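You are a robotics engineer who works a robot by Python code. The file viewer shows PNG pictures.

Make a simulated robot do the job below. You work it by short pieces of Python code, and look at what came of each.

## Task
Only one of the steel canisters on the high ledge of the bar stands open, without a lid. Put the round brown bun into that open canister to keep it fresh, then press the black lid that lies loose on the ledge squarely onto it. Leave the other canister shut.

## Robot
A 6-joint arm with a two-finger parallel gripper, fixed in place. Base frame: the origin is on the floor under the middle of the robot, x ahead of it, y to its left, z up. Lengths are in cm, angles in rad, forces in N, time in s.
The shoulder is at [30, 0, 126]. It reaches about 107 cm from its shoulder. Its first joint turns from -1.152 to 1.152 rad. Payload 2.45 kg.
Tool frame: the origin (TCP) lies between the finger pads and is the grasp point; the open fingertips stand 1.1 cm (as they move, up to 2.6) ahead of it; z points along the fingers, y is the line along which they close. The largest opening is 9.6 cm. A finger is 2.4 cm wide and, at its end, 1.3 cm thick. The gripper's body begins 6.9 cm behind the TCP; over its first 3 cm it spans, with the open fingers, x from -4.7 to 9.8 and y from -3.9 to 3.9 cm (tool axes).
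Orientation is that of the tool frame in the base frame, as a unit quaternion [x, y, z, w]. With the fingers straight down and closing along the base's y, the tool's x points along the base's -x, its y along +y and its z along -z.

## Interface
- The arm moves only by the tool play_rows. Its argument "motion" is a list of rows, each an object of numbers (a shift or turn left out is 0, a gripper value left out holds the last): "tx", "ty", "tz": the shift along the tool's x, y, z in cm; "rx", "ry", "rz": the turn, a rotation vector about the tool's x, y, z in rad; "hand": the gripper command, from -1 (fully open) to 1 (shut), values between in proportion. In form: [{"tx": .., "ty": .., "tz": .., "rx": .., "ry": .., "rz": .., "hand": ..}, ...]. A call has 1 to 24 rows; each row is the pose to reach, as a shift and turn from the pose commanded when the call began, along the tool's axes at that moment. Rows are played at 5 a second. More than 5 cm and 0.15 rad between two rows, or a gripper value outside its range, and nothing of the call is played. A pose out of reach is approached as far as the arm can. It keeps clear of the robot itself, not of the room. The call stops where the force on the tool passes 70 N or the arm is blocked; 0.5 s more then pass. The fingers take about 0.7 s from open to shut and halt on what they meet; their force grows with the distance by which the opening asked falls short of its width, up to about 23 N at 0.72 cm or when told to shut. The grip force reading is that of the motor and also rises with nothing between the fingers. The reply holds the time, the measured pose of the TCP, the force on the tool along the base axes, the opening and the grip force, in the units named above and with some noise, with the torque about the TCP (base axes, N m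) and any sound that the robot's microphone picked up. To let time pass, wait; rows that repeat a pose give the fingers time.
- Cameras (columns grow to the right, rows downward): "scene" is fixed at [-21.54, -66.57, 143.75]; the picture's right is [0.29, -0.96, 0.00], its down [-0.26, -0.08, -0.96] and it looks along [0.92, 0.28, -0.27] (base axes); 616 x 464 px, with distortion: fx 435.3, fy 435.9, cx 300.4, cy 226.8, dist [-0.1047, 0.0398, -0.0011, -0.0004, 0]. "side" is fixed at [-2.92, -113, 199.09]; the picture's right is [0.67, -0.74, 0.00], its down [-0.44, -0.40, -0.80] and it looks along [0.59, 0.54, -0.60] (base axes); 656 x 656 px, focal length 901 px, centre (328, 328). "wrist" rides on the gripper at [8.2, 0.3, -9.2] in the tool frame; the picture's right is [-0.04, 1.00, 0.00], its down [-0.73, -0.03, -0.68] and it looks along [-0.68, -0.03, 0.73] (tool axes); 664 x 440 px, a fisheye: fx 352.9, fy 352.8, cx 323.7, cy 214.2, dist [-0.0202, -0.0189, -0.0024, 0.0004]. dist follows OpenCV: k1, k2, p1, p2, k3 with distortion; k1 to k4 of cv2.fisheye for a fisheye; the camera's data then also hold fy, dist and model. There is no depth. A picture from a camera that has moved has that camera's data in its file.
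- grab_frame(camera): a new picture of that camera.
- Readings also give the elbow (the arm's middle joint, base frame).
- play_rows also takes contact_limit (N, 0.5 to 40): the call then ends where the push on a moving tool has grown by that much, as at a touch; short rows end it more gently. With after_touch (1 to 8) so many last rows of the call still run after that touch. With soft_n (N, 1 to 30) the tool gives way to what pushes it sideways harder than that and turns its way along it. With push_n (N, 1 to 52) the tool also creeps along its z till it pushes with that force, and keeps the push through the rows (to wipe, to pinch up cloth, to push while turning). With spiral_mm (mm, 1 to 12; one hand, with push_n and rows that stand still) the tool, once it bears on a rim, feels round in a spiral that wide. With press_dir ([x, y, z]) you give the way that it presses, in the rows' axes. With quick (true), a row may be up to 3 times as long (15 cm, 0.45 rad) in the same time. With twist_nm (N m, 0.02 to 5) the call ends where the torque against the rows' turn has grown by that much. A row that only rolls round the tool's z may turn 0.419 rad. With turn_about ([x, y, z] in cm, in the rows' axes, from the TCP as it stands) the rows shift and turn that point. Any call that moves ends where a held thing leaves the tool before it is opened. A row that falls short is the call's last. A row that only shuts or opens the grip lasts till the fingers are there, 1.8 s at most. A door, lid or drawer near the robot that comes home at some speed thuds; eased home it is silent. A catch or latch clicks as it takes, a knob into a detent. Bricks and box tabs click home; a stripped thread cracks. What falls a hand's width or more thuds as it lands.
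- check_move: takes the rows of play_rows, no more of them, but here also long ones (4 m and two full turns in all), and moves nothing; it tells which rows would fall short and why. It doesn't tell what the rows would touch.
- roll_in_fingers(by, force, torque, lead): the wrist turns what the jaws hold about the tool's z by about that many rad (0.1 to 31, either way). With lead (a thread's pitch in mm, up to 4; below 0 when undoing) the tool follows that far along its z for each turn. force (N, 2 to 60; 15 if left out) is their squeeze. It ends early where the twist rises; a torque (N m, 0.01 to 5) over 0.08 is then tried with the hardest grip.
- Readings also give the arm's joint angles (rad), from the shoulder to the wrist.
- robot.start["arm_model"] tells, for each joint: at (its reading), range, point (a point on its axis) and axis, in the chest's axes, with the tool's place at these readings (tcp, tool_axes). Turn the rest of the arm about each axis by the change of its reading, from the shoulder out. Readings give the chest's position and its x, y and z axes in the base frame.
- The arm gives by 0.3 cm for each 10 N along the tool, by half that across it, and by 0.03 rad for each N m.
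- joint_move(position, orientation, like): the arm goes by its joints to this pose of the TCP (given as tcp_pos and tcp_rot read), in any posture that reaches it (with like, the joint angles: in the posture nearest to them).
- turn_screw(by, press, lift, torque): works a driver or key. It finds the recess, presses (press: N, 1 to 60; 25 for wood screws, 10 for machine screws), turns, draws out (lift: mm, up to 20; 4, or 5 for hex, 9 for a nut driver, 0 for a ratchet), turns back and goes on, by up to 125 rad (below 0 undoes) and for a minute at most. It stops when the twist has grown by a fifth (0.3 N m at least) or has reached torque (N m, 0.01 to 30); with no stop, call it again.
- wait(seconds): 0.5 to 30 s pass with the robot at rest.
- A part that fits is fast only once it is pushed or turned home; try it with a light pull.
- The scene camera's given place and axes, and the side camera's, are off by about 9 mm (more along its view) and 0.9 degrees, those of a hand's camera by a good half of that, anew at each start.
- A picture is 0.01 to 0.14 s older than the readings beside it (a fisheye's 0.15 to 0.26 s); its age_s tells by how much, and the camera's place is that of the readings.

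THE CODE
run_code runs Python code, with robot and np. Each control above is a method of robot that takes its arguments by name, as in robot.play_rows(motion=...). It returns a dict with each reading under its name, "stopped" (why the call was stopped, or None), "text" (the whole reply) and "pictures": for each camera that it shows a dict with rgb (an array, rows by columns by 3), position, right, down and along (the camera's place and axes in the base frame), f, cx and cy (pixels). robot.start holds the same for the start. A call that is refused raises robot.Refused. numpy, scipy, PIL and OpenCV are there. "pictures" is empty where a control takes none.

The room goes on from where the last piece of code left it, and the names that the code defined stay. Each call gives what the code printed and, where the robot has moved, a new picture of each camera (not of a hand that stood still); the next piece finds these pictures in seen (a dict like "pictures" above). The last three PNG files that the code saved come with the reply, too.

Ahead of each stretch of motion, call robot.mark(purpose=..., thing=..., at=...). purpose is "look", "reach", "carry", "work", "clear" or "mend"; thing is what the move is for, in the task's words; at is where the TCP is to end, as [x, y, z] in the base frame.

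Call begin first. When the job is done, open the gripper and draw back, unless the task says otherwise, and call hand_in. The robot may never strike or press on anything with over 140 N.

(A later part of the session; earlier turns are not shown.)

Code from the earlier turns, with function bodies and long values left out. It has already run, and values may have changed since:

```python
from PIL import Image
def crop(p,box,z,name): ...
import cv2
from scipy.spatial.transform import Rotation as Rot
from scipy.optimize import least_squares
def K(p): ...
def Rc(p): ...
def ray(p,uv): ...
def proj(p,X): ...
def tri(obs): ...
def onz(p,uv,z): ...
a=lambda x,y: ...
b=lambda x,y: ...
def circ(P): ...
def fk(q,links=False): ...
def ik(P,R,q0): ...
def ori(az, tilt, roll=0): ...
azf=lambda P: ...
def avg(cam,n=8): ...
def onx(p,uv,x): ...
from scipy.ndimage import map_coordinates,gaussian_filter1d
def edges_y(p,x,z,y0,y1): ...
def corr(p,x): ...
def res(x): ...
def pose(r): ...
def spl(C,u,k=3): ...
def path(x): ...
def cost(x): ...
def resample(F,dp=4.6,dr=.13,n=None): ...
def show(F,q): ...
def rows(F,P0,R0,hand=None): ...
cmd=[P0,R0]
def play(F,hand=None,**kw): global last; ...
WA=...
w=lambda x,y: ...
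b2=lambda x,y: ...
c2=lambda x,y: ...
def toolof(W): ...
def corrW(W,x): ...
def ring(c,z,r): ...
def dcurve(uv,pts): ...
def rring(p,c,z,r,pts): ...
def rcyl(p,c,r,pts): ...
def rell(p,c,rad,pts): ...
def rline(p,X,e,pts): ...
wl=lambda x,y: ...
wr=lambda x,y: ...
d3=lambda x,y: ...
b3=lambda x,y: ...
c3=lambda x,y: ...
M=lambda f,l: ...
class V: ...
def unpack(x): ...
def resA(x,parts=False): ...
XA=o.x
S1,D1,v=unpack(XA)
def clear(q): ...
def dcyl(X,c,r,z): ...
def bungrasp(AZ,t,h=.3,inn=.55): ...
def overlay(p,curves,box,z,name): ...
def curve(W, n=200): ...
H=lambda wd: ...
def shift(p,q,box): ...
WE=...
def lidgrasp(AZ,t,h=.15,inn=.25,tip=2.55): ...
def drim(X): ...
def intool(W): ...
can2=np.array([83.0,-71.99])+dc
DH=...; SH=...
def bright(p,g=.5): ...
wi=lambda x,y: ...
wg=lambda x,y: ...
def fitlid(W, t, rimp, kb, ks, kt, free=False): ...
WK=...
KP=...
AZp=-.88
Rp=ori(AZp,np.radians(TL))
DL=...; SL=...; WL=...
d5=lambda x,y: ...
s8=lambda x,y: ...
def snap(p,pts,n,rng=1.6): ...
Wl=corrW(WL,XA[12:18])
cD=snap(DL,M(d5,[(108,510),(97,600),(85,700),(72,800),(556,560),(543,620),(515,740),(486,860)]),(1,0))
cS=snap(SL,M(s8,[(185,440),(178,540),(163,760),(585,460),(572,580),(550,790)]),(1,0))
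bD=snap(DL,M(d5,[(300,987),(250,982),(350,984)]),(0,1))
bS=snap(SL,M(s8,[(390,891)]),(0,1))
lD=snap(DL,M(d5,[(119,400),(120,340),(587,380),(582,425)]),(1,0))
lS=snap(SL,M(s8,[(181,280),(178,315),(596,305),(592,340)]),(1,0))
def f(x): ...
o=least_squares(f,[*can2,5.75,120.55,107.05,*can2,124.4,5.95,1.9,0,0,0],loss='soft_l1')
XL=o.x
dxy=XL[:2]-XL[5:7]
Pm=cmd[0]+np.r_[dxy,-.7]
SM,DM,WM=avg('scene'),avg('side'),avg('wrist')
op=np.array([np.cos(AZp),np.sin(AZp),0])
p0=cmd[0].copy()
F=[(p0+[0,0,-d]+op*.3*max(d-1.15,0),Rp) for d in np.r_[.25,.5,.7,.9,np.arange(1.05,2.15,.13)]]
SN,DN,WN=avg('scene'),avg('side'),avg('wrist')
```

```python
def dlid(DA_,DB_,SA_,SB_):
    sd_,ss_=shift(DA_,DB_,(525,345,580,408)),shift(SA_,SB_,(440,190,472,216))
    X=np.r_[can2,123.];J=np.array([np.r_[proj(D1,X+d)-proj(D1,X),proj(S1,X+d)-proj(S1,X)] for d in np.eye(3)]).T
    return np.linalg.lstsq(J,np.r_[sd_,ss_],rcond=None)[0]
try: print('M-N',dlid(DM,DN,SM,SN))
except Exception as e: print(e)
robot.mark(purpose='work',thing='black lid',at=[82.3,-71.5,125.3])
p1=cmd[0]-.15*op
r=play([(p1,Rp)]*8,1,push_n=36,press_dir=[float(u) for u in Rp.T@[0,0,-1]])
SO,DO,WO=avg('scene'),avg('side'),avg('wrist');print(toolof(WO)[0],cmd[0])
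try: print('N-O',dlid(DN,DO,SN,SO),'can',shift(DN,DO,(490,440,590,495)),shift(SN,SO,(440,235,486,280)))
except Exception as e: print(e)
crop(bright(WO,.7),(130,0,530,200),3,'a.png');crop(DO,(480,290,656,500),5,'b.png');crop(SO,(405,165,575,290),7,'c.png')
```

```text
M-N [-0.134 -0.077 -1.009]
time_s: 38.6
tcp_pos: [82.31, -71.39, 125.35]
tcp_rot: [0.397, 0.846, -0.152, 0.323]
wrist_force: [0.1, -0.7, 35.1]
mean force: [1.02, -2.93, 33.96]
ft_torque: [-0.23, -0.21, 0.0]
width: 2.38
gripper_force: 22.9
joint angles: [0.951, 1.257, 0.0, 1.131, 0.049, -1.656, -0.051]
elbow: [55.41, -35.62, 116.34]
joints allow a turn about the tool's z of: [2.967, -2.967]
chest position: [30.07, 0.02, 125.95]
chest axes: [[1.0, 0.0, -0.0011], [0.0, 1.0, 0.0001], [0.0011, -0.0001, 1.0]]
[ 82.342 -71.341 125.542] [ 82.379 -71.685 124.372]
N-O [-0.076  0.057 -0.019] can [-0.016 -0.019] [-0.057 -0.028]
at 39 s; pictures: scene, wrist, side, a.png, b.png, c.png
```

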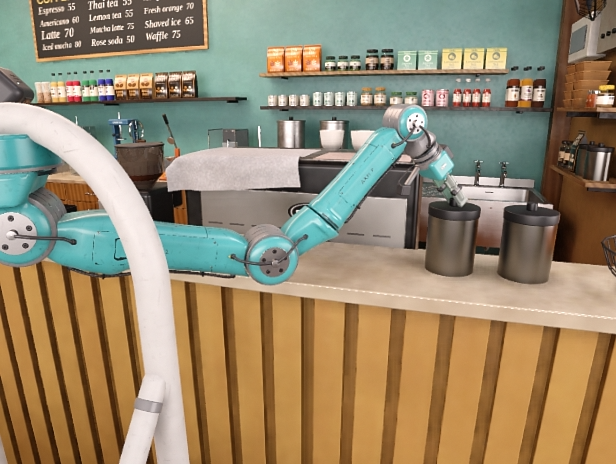

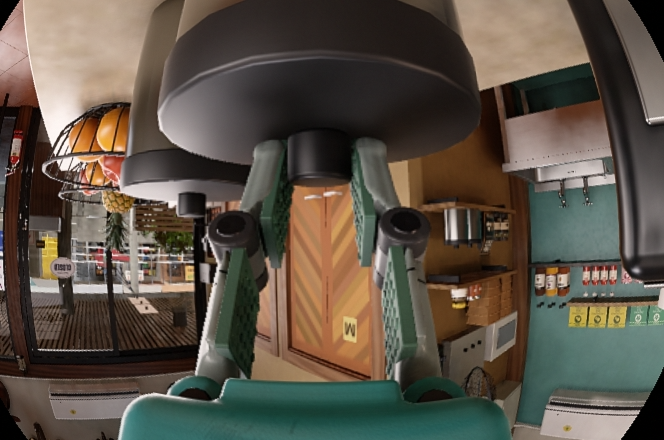

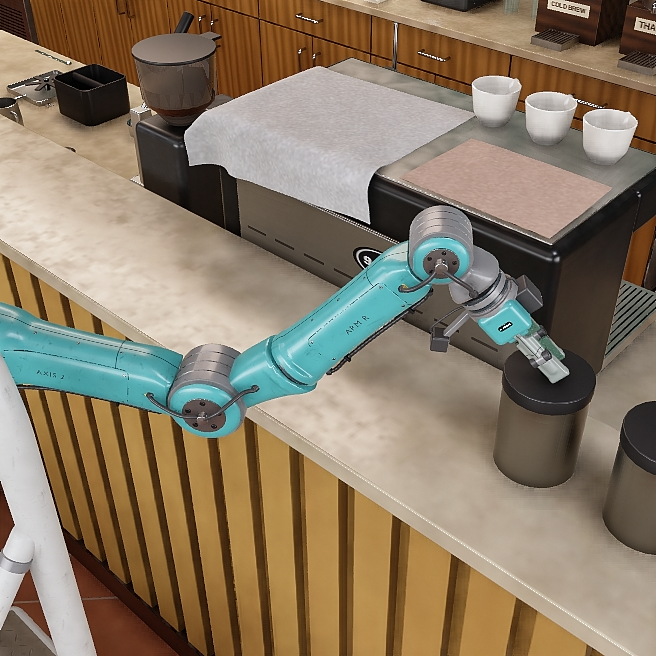

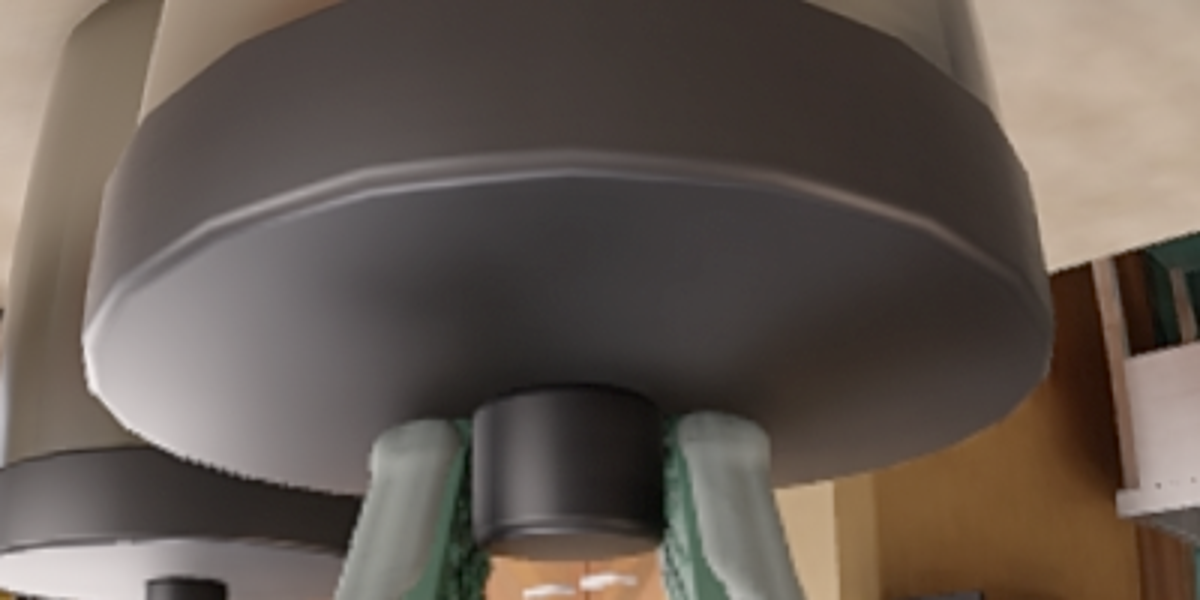

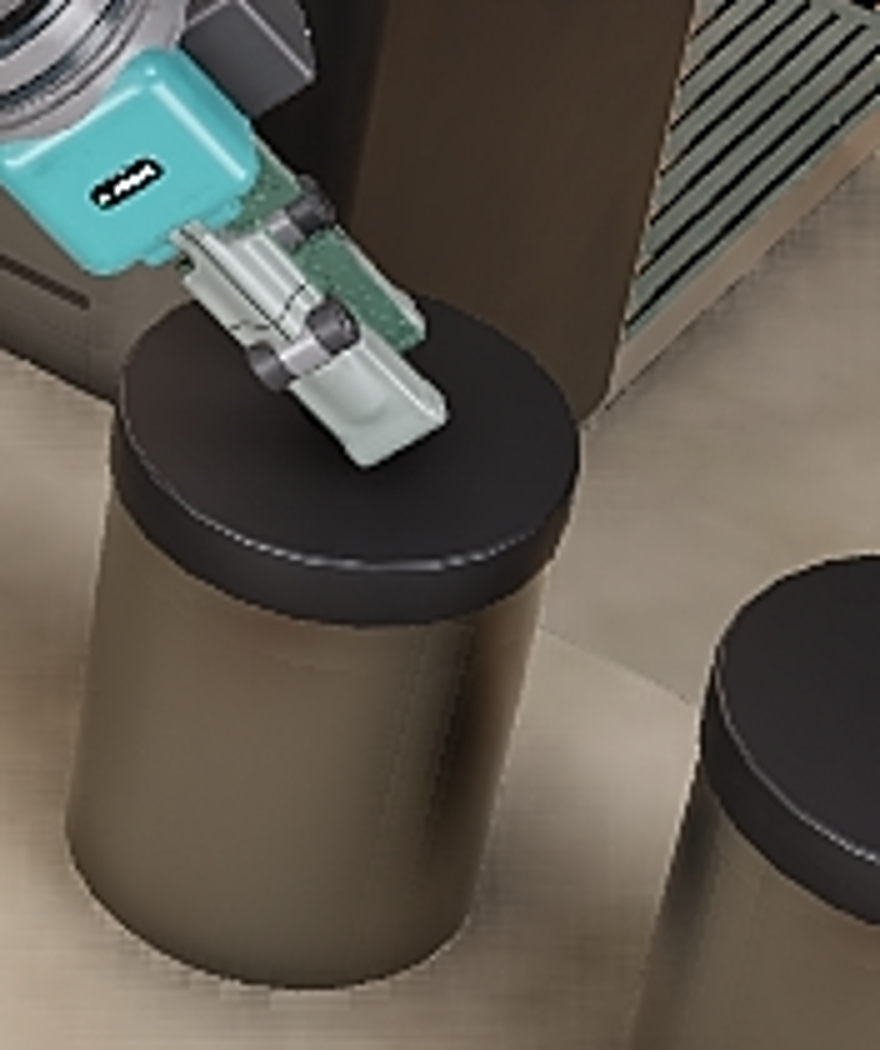

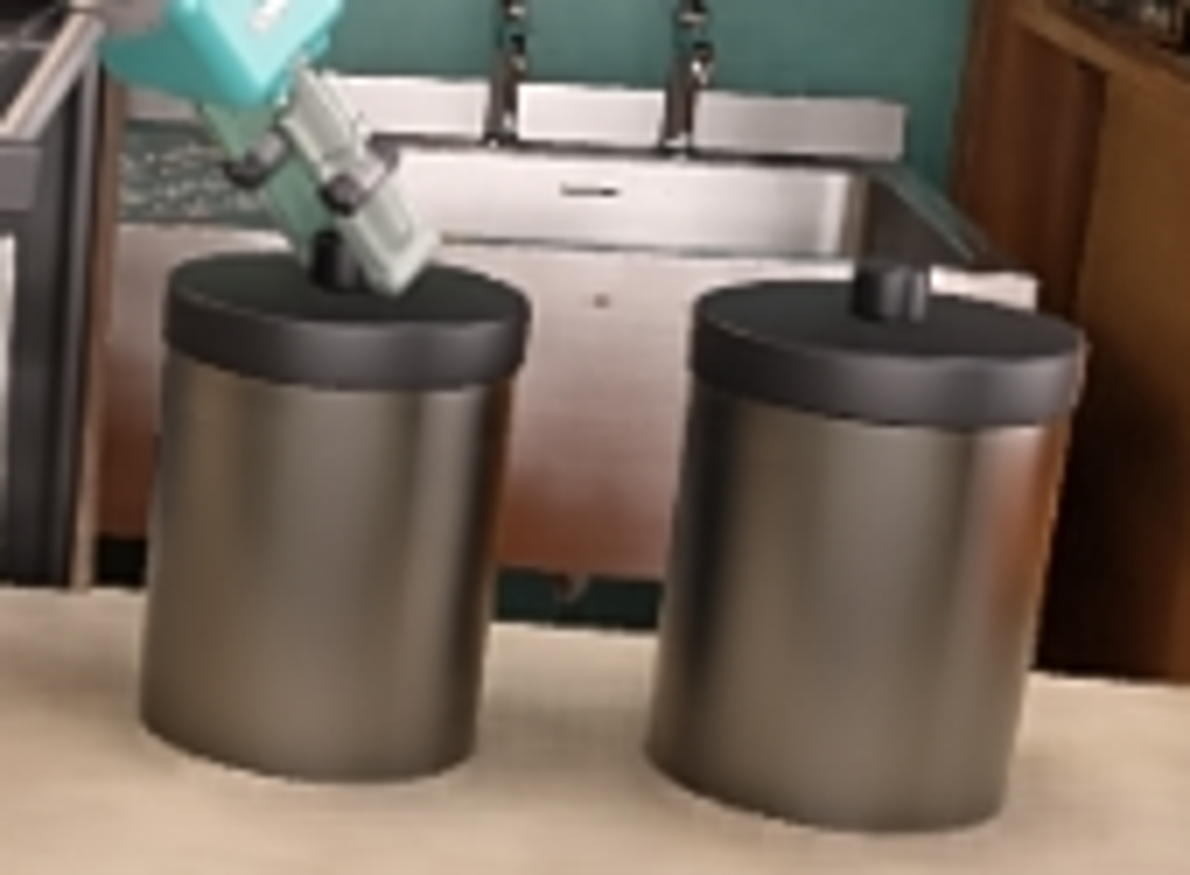

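```python
robot.mark(purpose='work',thing='black lid',at=[82.3,-71.4,125.9])
dn=[float(u) for u in Rp.T@[0,0,-1]]
r=play([(cmd[0]-.1*op,Rp)]*7,1,push_n=2,press_dir=dn)
SP_,DP_=avg('scene'),avg('side')
print('O-P',dlid(DO,DP_,SO,SP_),'can',shift(DO,DP_,(490,440,590,495)),shift(SO,SP_,(440,235,486,280)))
if r['stopped'] is None and r['wrist_force'][2]<6:
    p2=cmd[0].copy()
    r=play([(p2+[0,0,h],Rp) for h in (.2,.4,.6,.6,.6)],1)
SQ,DQ,WQ=avg('scene'),avg('side'),avg('wrist')
print('O-Q',dlid(DO,DQ,SO,SQ),'can',shift(DO,DQ,(490,440,590,495)),shift(SO,SQ,(440,235,486,280)))
crop(bright(WQ,.7),(130,0,530,200),3,'a.png');crop(DQ,(480,290,656,500),5,'b.png');crop(SQ,(405,165,575,290),7,'c.png')
```

```text
time_s: 40.2
tcp_pos: [82.46, -71.41, 125.43]
tcp_rot: [0.399, 0.851, -0.145, 0.311]
wrist_force: [-0.3, 0.9, 0.1]
mean force: [-0.46, 0.1, 4.89]
ft_torque: [0.01, -0.01, 0.0]
width: 2.38
gripper_force: 22.9
joint angles: [0.951, 1.278, 0.0, 1.096, 0.049, -1.674, -0.051]
elbow: [55.35, -35.73, 117.15]
joints allow a turn about the tool's z of: [2.967, -2.967]
chest position: [30.18, -0.09, 125.98]
chest axes: [[1.0, 0.0001, -0.0018], [-0.0001, 1.0, 0.001], [0.0018, -0.001, 1.0]]
O-P [ 0.147 -0.11   0.002] can [0.019 0.023] [-0.007 -0.002]
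time_s: 41.3
tcp_pos: [82.48, -71.57, 126.08]
tcp_rot: [0.399, 0.851, -0.145, 0.311]
wrist_force: [0.6, -0.8, -0.8]
mean force: [-0.1, -0.04, -0.4]
ft_torque: [0.0, 0.01, 0.01]
width: 2.38
gripper_force: 22.8
joint angles: [0.951, 1.288, 0.0, 1.087, 0.049, -1.676, -0.051]
elbow: [55.48, -35.36, 117.34]
joints allow a turn about the tool's z of: [2.967, -2.967]
chest position: [30.19, -0.1, 125.98]
chest axes: [[1.0, 0.0, -0.0019], [0.0, 1.0, 0.0011], [0.0019, -0.0011, 1.0]]
O-Q [ 0.269 -0.117  0.481] can [ 0.231 -0.044] [ 0.092 -0.023]
at 41 s; pictures: scene, wrist, side, a.png, b.png, c.png
```

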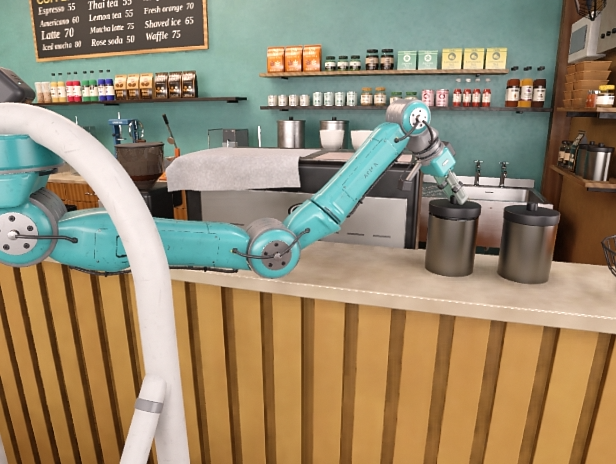

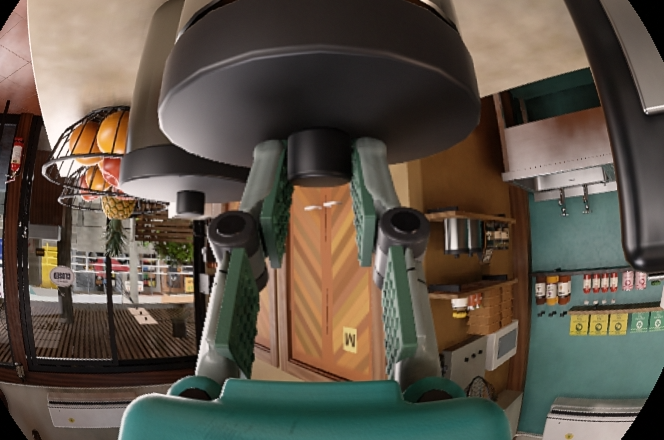

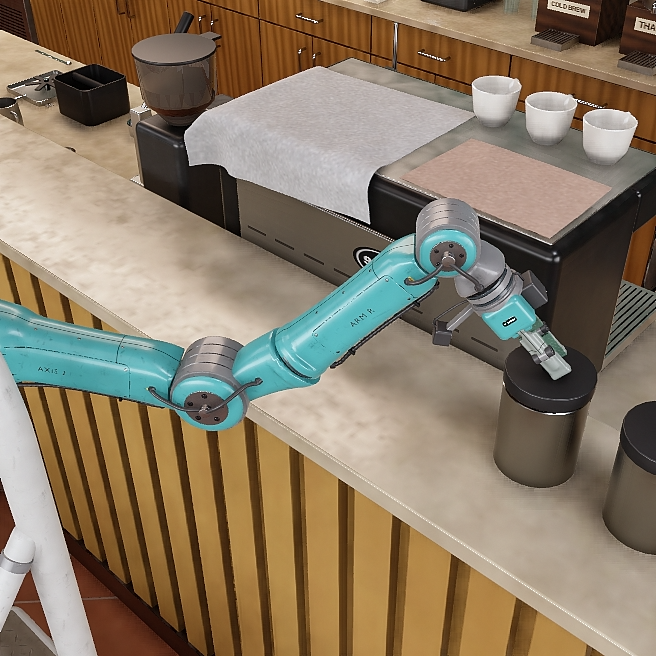

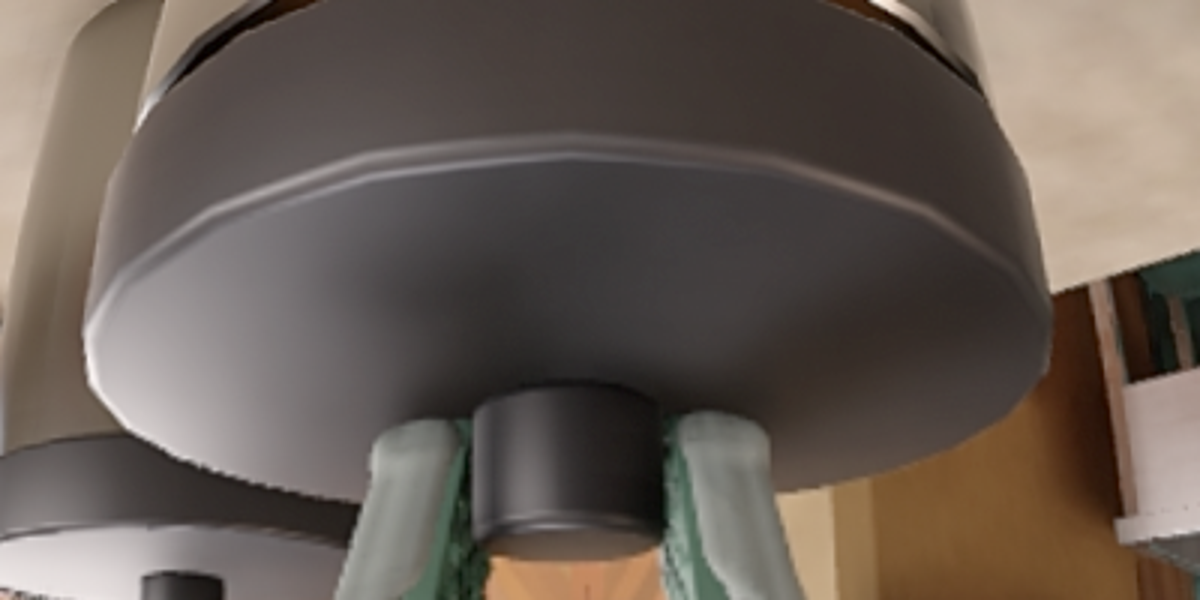

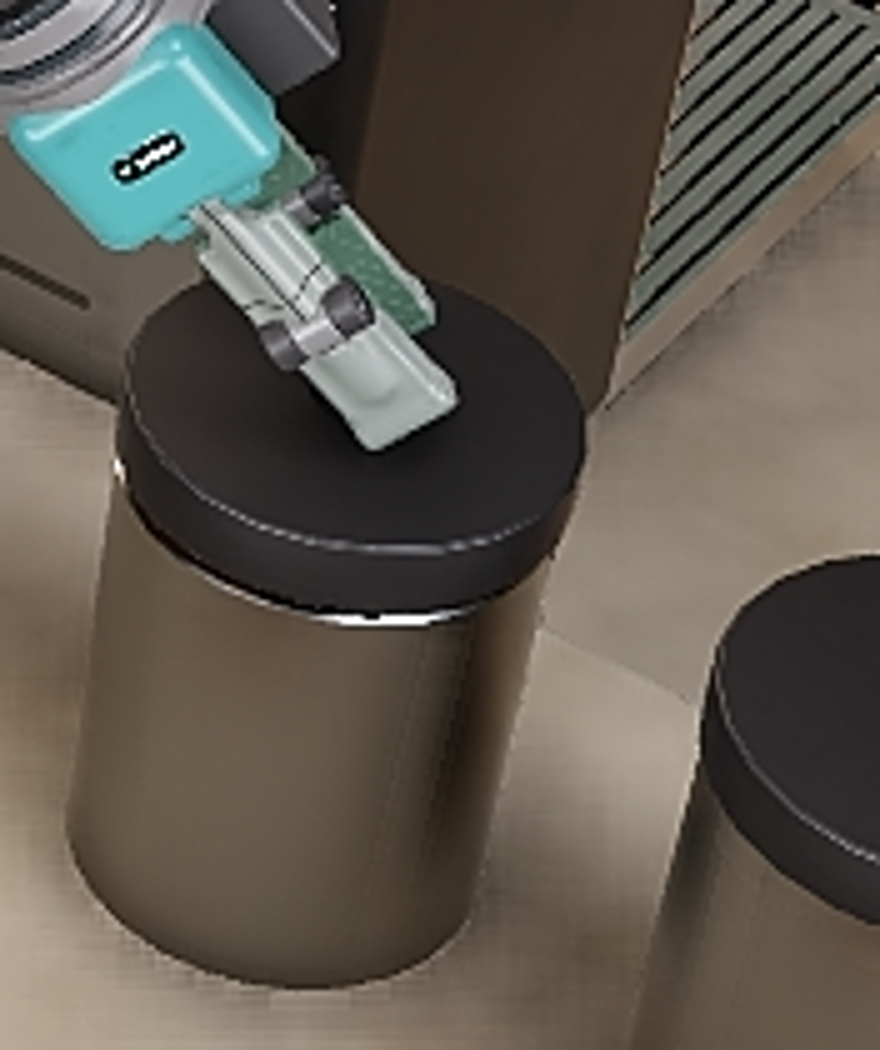

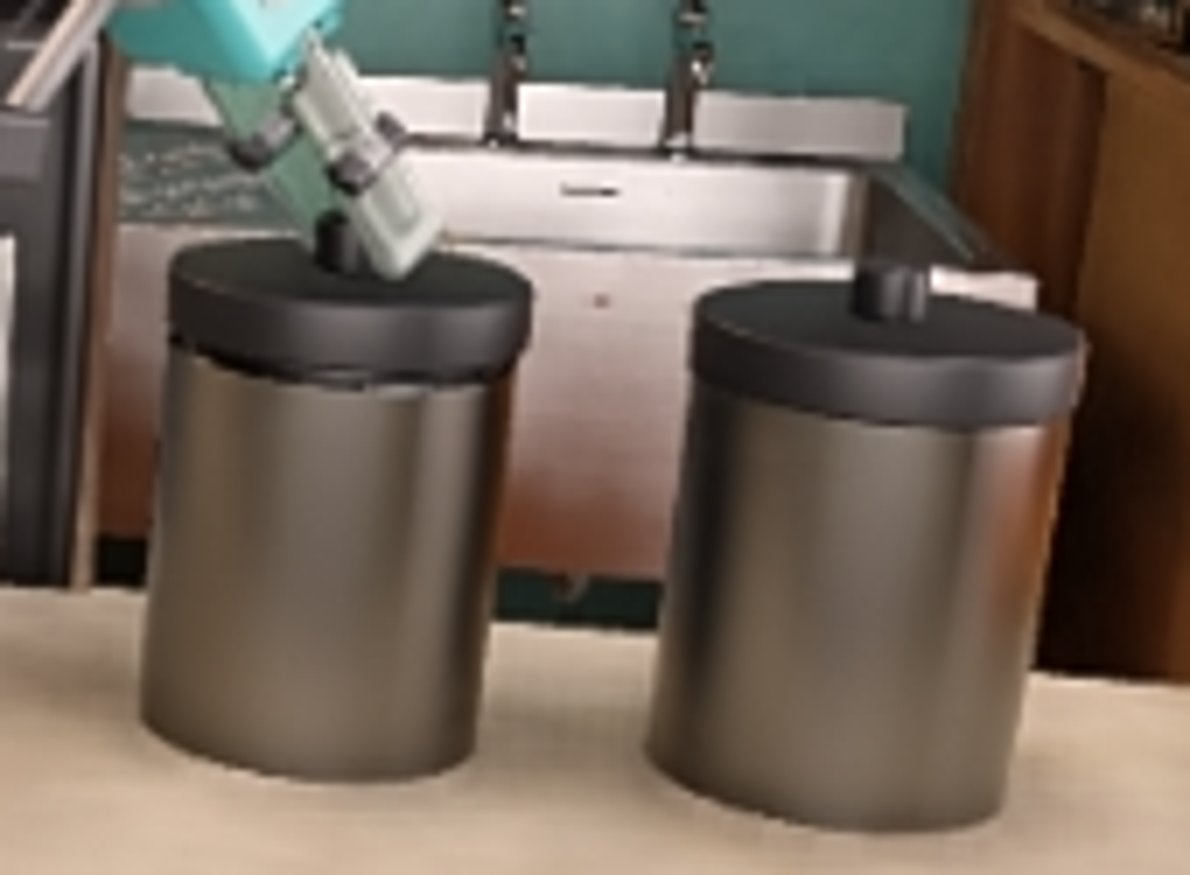

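```python
def ecc(p,q,mask):
    g=lambda u:u['rgb'].astype(np.float32).mean(2)
    return cv2.findTransformECC(g(p),g(q),np.eye(2,3,dtype=np.float32),cv2.MOTION_TRANSLATION,(3,200,1e-7),mask,3)[1][:,2]
def autoedge(p,P3,T3,rng=1.5,ridge=False):
    uv=proj(p,P3).reshape(-1,2);t=proj(p,P3+.01*T3).reshape(-1,2)-uv;t/=np.linalg.norm(t,axis=1)[:,None];n=np.c_[-t[:,1],t[:,0]]
    u=np.arange(-rng-1,rng+1.01,.1);im=p['rgb'].astype(float).mean(2);o=[]
    for q,nn,tt in zip(uv,n,t):
        X=q+u[:,None,None]*nn+np.array([-1,-.5,0,.5,1])[None,:,None]*tt
        g=map_coordinates(im,[X[...,1],X[...,0]],order=1).mean(1)
        d=-gaussian_filter1d(g,5,order=2)*8 if ridge else np.abs(gaussian_filter1d(g,5,order=1));d[np.abs(u)>rng]=0;i=d.argmax()
        if d[i]>.7 and abs(u[i])<rng-.05: o.append(q+u[i]*nn)
    return np.array(o).reshape(-1,2)
def arc(p,c,z,r,angs):
    a0=np.arctan2(p['position'][1]-c[1],p['position'][0]-c[0]);t=a0+np.radians(angs)
    return np.c_[c[0]+r*np.cos(t),c[1]+r*np.sin(t),t*0+z],np.c_[-np.sin(t),np.cos(t),t*0]
def sides(p,c,r,zs,sg=(1,-1)):
    d=np.linalg.norm(p['position'][:2]-c);A=np.degrees(np.arccos(r/d));P=np.vstack([arc(p,c,z,r,np.array(sg)*A)[0] for z in zs]);return P,P*0+[0,0,1]
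def fitall(S,D,c,l,lz):
    S=corr(S,XA[:6]);D=corr(D,XA[6:12]);x=np.array([*c,5.73,106.93,*l,lz,5.92,2.1,0,0])
    for it in range(2):
        c=x[:2];cr,ez=x[2:4];l=x[4:6];lz,lr,lt=x[6:9];E={}
        for k,p in (('S',S),('D',D)):
            E[k]=[autoedge(p,*sides(p,c,cr,np.arange(108,119.5,.5))),autoedge(p,*arc(p,c,ez,cr,np.arange(-80,81,5))),autoedge(p,*sides(p,l,lr,lz-np.arange(.3,1.9,.3))),
              autoedge(p,*arc(p,l,lz-.05,lr-.04,np.r_[95:150:5,235:266:5])),autoedge(p,*arc(p,l,lz-.05,lr-.05,np.arange(-70,40,5)),ridge=True) if k=='D' else [],autoedge(p,*arc(p,l,lz-lt,lr,np.arange(-70,71,5)),1.2)]
        def f(x):
            c=x[:2];cr,ez=x[2:4];lr,lt=x[7:9];r=[]
            for k,p in (('S',S),('D',D)):
                Ri=Rot.from_rotvec([x[9],x[10],0]).as_matrix().T;q=dict(p);q['position']=Ri@(p['position']-x[4:7])
                for kk in ['right','down','along']: q[kk]=Ri@p[kk]
                e=E[k];fs=[lambda u:rcyl(p,c,cr,u),lambda u:rring(p,c,ez,cr,u),lambda u:rcyl(q,(0,0),lr,u),lambda u:rring(q,(0,0),-.05,lr-.04,u),lambda u:rring(q,(0,0),-.05,lr-.05,u),lambda u:rring(q,(0,0),-lt,lr,u)]
                r+=[g(u) for g,u in zip(fs,e) if len(u)]
            return np.concatenate(r)/.25
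        o=least_squares(f,x,loss='soft_l1');x=o.x
    print('can',x[:4],'lid',x[4:9],'tilt deg',np.degrees(x[9:]),'off',x[4:6]-x[:2],'h',round(x[6]-x[3],2),'rms',round(np.std(o.fun)*.25,2));return x
for n,S,D,lz in [('N',SN,DN,122.65),('O',SO,DO,122.65),('P',SP_,DP_,122.65),('Q',SQ,DQ,123.15)]:
    print(n,end=' ');fitall(S,D,XL[:2],XL[:2],lz)
def sheet(items,z,name):
    ims=[Image.fromarray(p['rgb']).crop(bx) for p,bx in items];ims=[i.resize((i.width*z,i.height*z),Image.BICUBIC) for i in ims]
    W_,H_=ims[0].size;im=Image.new('RGB',(W_*2,H_*((len(ims)+1)//2)))
    for k,i in enumerate(ims): im.paste(i,(W_*(k%2),H_*(k//2)))
    im.save(name)
sheet([(bright(p,.7),(495,345,605,425)) for p in (DH,DN,DO,DP_)],6,'a.png');sheet([(bright(p,.7),(420,195,486,230)) for p in (SH,SN,SO,SP_)]+[(bright(SP_,.7),(498,200,564,235)),(bright(SQ,.7),(420,195,486,230))],10,'b.png')
sheet([(bright(WA,.7),(280,270,370,330)),(bright(WE,.7),(200,280,290,340))],7,'c.png')
```

```text
N can [ 82.778 -71.86    5.722 106.981] lid [ 82.881 -71.873 122.596   5.933   2.062] tilt deg [ 0.235 -0.203] off [ 0.104 -0.013] h 15.62 rms 0.26
O can [ 82.779 -71.852   5.722 106.979] lid [ 82.863 -71.862 122.581   5.936   2.047] tilt deg [ 0.211 -0.249] off [ 0.084 -0.01 ] h 15.6 rms 0.25
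P can [ 82.774 -71.855   5.723 106.984] lid [ 82.913 -71.908 122.599   5.929   2.057] tilt deg [ 0.207 -0.28 ] off [ 0.139 -0.053] h 15.62 rms 0.24
Q can [ 82.804 -71.875   5.722 106.979] lid [ 83.02  -71.894 123.089   5.908   2.401] tilt deg [ 0.043 -0.229] off [ 0.216 -0.019] h 16.11 rms 0.36
at 41 s; pictures: a.png, b.png, c.png
```

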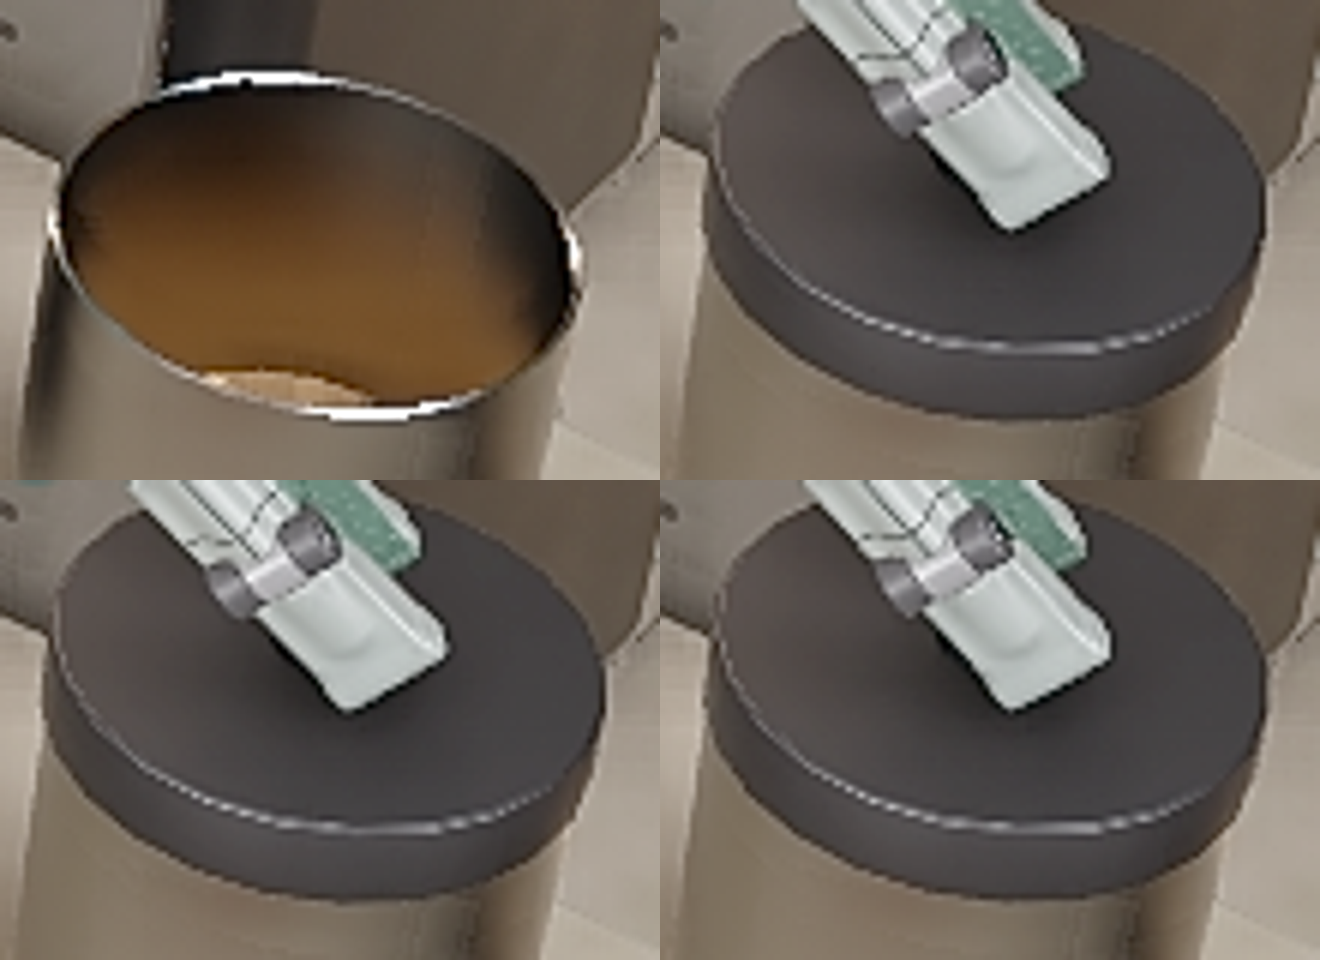

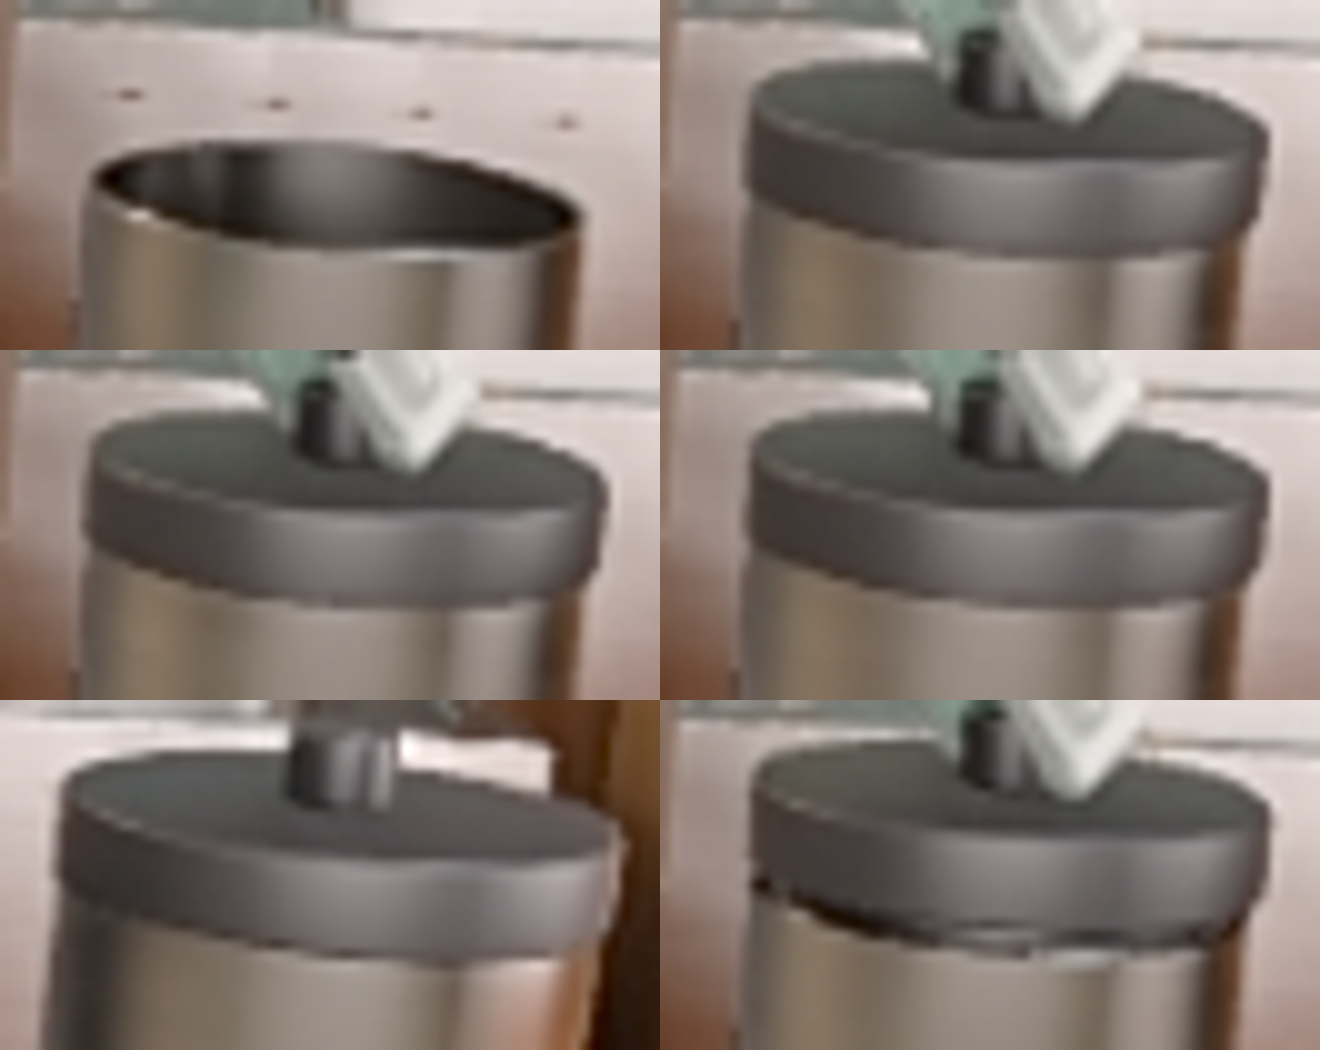

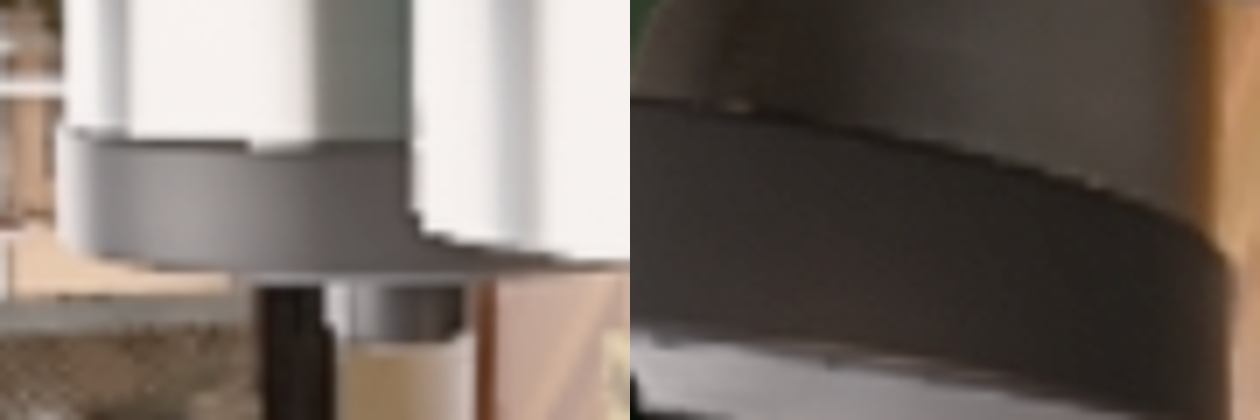

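```python
for n,(A1,A2),(B1,B2) in [('L-M',(DL,SL),(DM,SM)),('M-N',(DM,SM),(DN,SN)),('P-Q',(DP_,SP_),(DQ,SQ))]:
    print(n,shift(A1,B1,(490,455,590,495)),shift(A2,B2,(422,255,486,280)))
p3=cmd[0].copy();cen=np.array([-.16,.03,0])
robot.mark(purpose='mend',thing='black lid',at=[82.3,-71.5,128.4])
r=play([(p3+cen*k+[0,0,h],Rp) for k,h in ((.2,.5),(.6,1.3),(1,2.1),(1,2.5))],1)
SR,DR=avg('scene'),avg('side');xr=fitall(SR,DR,(82.8,-71.87),(82.88,-71.87),125.55)
crop(bright(SR,.7),(420,182,486,228),16,'a.png')
```

```text
L-M [ 0.001 -0.016] [0.002 0.008]
M-N [-0.166  0.547] [0.172 0.128]
P-Q [ 0.282 -0.056] [ 0.099 -0.057]
time_s: 42.4
tcp_pos: [82.38, -71.6, 128.54]
tcp_rot: [0.399, 0.851, -0.145, 0.311]
wrist_force: [-0.3, -0.9, -1.8]
ft_torque: [0.02, -0.01, -0.03]
width: 2.38
gripper_force: 22.8
joint angles: [0.953, 1.335, 0.0, 1.058, 0.049, -1.693, -0.051]
elbow: [55.51, -36.29, 119.69]
joints allow a turn about the tool's z of: [2.967, -2.967]
chest position: [30.18, -0.1, 125.98]
chest axes: [[1.0, 0.0, -0.0019], [0.0, 1.0, 0.001], [0.0019, -0.001, 1.0]]
can [ 82.807 -71.873   5.724 106.978] lid [ 82.964 -71.883 125.509   5.904   2.225] tilt deg [ 0.109 -0.479] off [ 0.157 -0.01 ] h 18.53 rms 0.38
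at 42 s; pictures: scene, wrist, side, a.png
```

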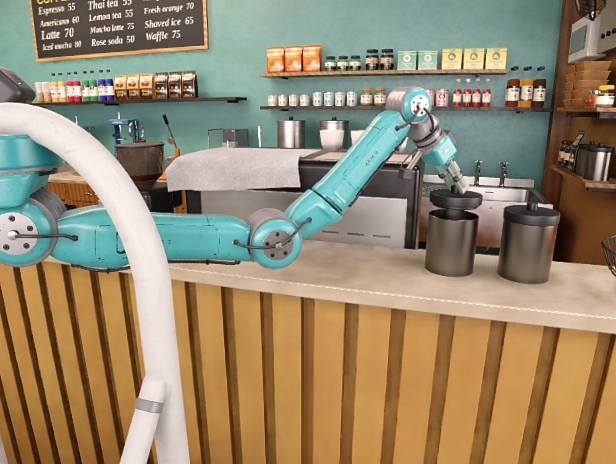

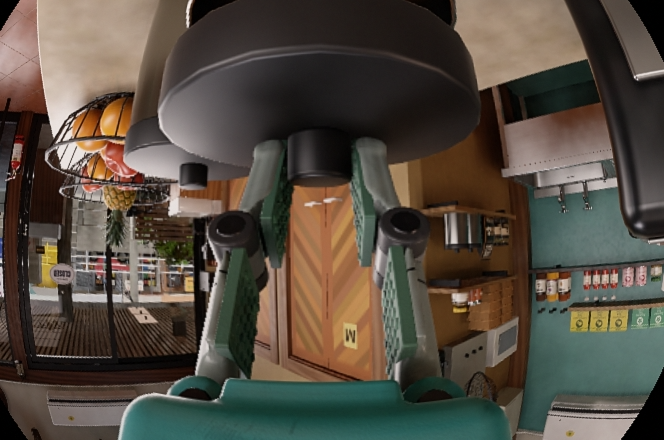

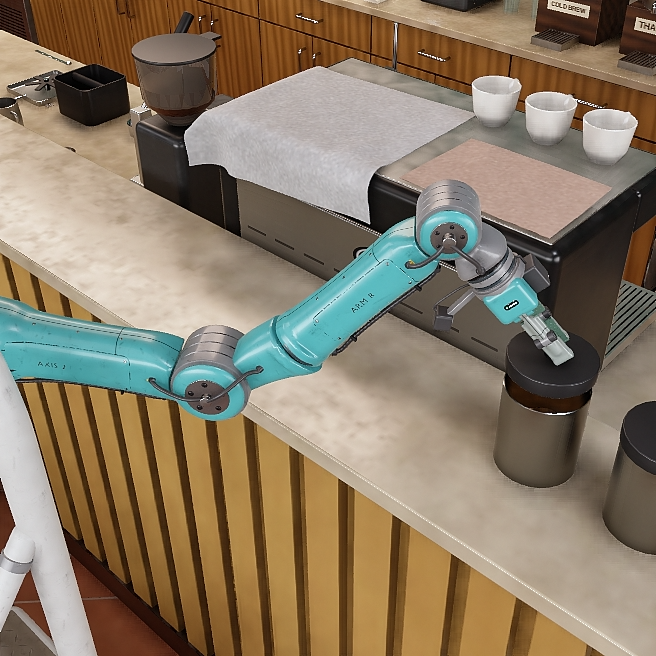

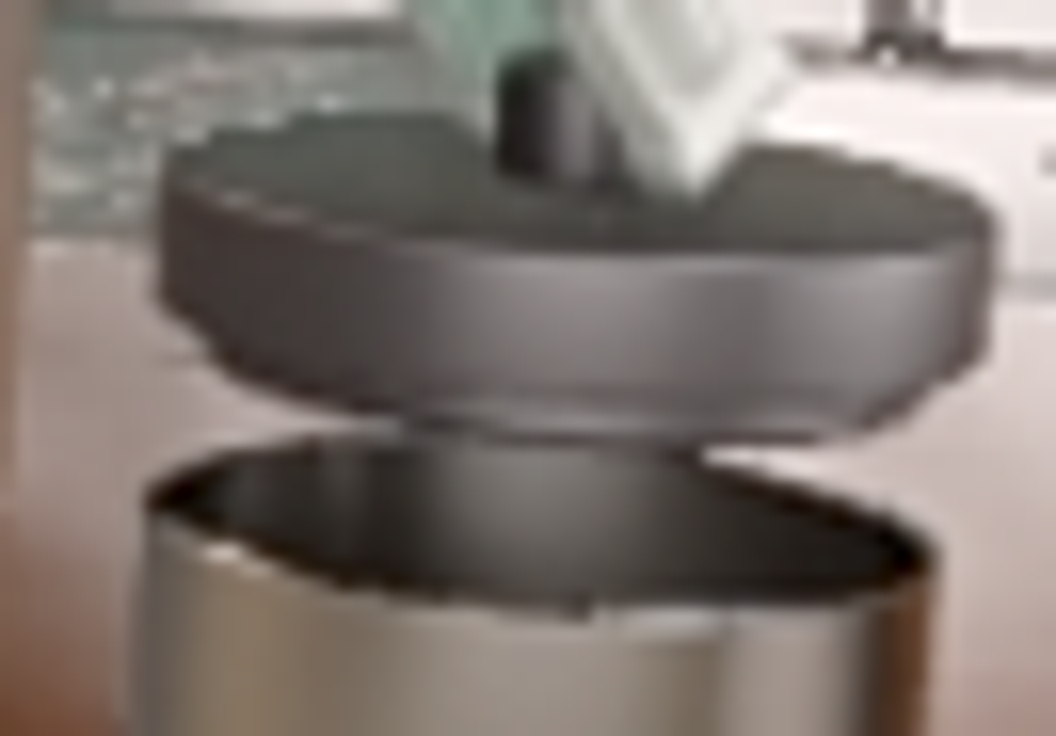

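```python
p4=cmd[0].copy();cen=np.array([-.08,0,0])
robot.mark(purpose='work',thing='black lid',at=[82.3,-71.5,125.35])
r=play([(p4+cen*k+[0,0,-h],Rp) for k,h in ((.3,.5),(.7,1.2),(1,1.8),(1,2.25),(1,2.55),(1,2.75))],1)
ST,DT=avg('scene'),avg('side');fitall(ST,DT,(82.8,-71.87),(82.88,-71.87),122.8)
r=play([(cmd[0],Rp)]*4,1,push_n=10,press_dir=dn)
SU,DU=avg('scene'),avg('side');fitall(SU,DU,(82.8,-71.87),(82.88,-71.87),122.6)
r=play([(cmd[0]+op*min(.08*i,.25),Rp) for i in range(1,10)],1,push_n=45,press_dir=dn)
SV,DV=avg('scene'),avg('side');fitall(SV,DV,(82.8,-71.87),(82.88,-71.87),122.6)
crop(SV,(405,165,575,290),7,'c.png')
```

```text
time_s: 43.9
tcp_pos: [82.24, -71.49, 126.09]
tcp_rot: [0.397, 0.85, -0.151, 0.31]
wrist_force: [1.9, -1.0, 6.0]
ft_torque: [-0.2, 0.19, 0.06]
width: 2.38
gripper_force: 23.3
joint angles: [0.953, 1.283, 0.0, 1.103, 0.045, -1.681, -0.059]
elbow: [55.41, -35.76, 117.53]
joints allow a turn about the tool's z of: [2.967, -2.967]
chest position: [30.18, -0.09, 125.98]
chest axes: [[1.0, 0.0, -0.0018], [0.0, 1.0, 0.0009], [0.0018, -0.0009, 1.0]]
can [ 82.791 -71.865   5.725 106.991] lid [ 82.821 -71.839 123.173   5.889   2.525] tilt deg [0.857 0.48 ] off [0.03  0.026] h 16.18 rms 0.4
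time_s: 44.9
tcp_pos: [82.15, -71.49, 126.04]
tcp_rot: [0.396, 0.851, -0.151, 0.311]
wrist_force: [1.9, -0.2, 8.6]
mean force: [2.08, -1.14, 7.81]
ft_torque: [-0.28, 0.26, 0.12]
width: 2.38
gripper_force: 22.9
joint angles: [0.951, 1.281, 0.0, 1.105, 0.042, -1.679, -0.063]
elbow: [55.37, -35.83, 117.25]
joints allow a turn about the tool's z of: [2.967, -2.967]
chest position: [30.17, -0.07, 125.98]
chest axes: [[1.0, 0.0, -0.0018], [0.0, 1.0, 0.0008], [0.0018, -0.0008, 1.0]]
can [ 82.801 -71.897   5.732 106.985] lid [ 82.743 -71.872 123.139   5.887   2.548] tilt deg [1.488 1.603] off [-0.058  0.024] h 16.15 rms 0.4
time_s: 46.9
tcp_pos: [82.28, -71.34, 125.9]
tcp_rot: [0.392, 0.845, -0.161, 0.327]
wrist_force: [4.8, -2.4, 45.4]
mean force: [4.39, -2.81, 43.79]
ft_torque: [-0.63, 0.0, 0.06]
width: 2.38
gripper_force: 22.9
joint angles: [0.949, 1.255, 0.0, 1.141, 0.04, -1.653, -0.061]
elbow: [55.64, -35.44, 115.7]
joints allow a turn about the tool's z of: [2.967, -2.967]
chest position: [30.14, 0.04, 126.01]
chest axes: [[1.0, 0.0, -0.0011], [0.0, 1.0, -0.0002], [0.0011, 0.0002, 1.0]]
can [ 82.794 -71.888   5.733 106.977] lid [ 82.905 -71.791 122.94    5.889   2.496] tilt deg [1.823 1.616] off [0.111 0.097] h 15.96 rms 0.35
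at 47 s; pictures: scene, wrist, side, c.png
```

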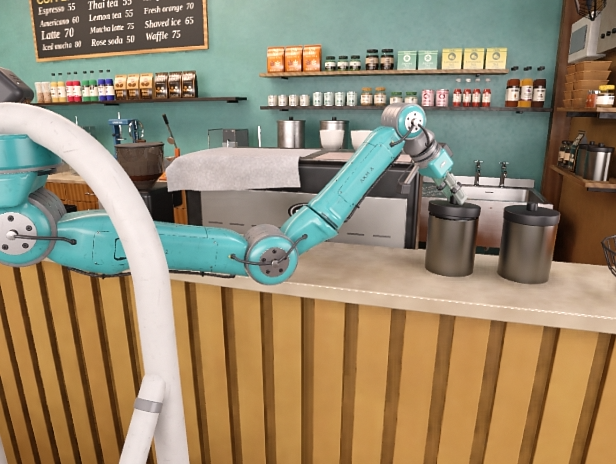

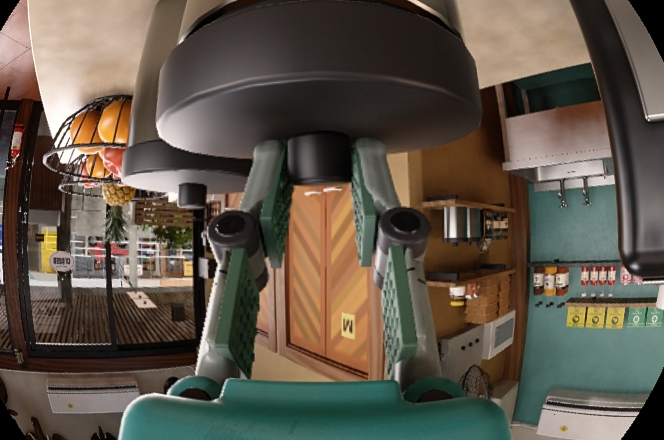

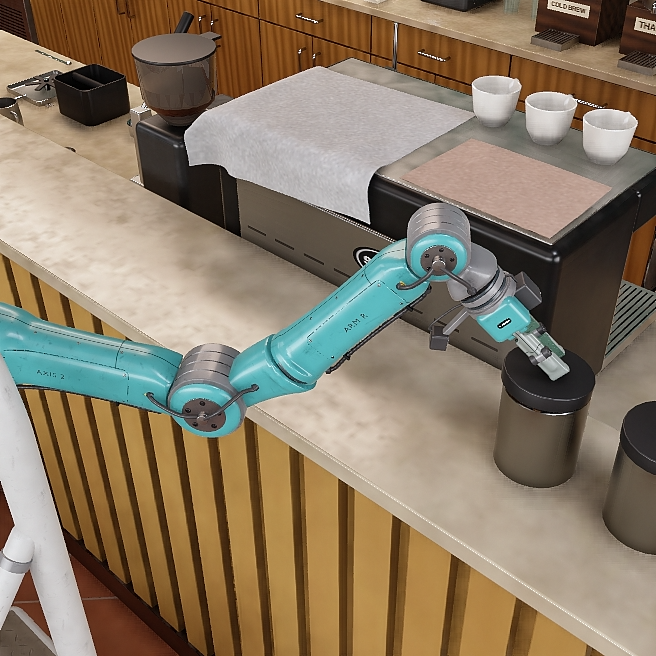

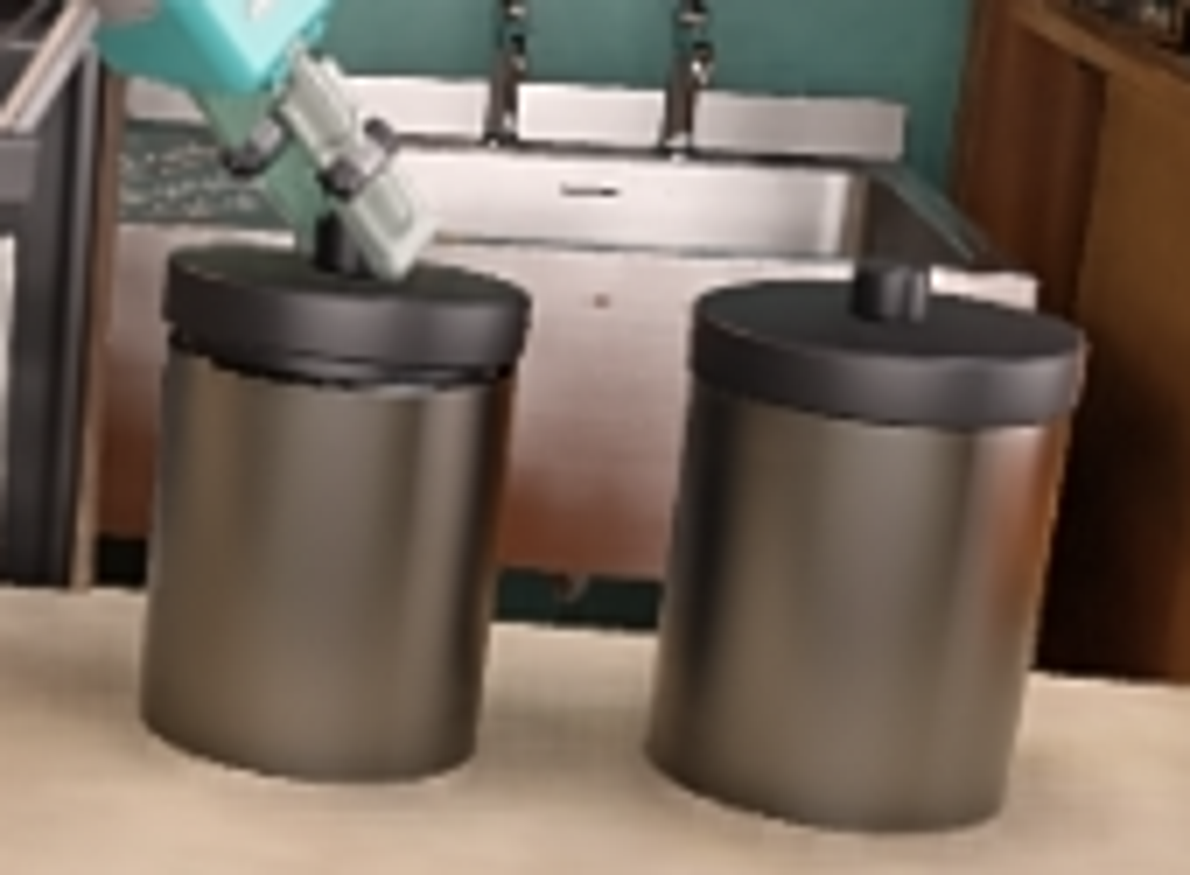

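```python
WV=avg('wrist',4);p5=cmd[0].copy();cen=-.25*op+np.array([.13,.05,0])
robot.mark(purpose='mend',thing='black lid',at=[82.4,-71.45,127.0])
r=play([(p5+cen*k+[0,0,h],Rp) for k,h in ((.2,.5),(.45,1.1),(.7,1.7),(.9,2.3),(1,2.9),(1,3.3))],1)
SW,DW,WW=avg('scene'),avg('side'),avg('wrist')
crop(bright(WW,.6),(130,0,530,200),3,'a.png');crop(bright(SW,.7),(420,186,486,228),16,'b.png');crop(bright(DW,.7),(495,330,605,425),9,'c.png')
```

```text
time_s: 48.6
tcp_pos: [82.43, -71.47, 126.73]
tcp_rot: [0.4, 0.85, -0.146, 0.311]
wrist_force: [0.9, 0.0, -1.0]
ft_torque: [0.01, 0.01, 0.01]
width: 2.38
gripper_force: 23.1
joint angles: [0.953, 1.299, 0.0, 1.086, 0.049, -1.684, -0.051]
elbow: [55.64, -35.91, 117.78]
joints allow a turn about the tool's z of: [2.967, -2.967]
chest position: [30.14, -0.17, 125.92]
chest axes: [[1.0, 0.0, -0.0019], [0.0, 1.0, 0.0011], [0.0019, -0.0011, 1.0]]
at 49 s; pictures: scene, wrist, side, a.png, b.png, c.png
```

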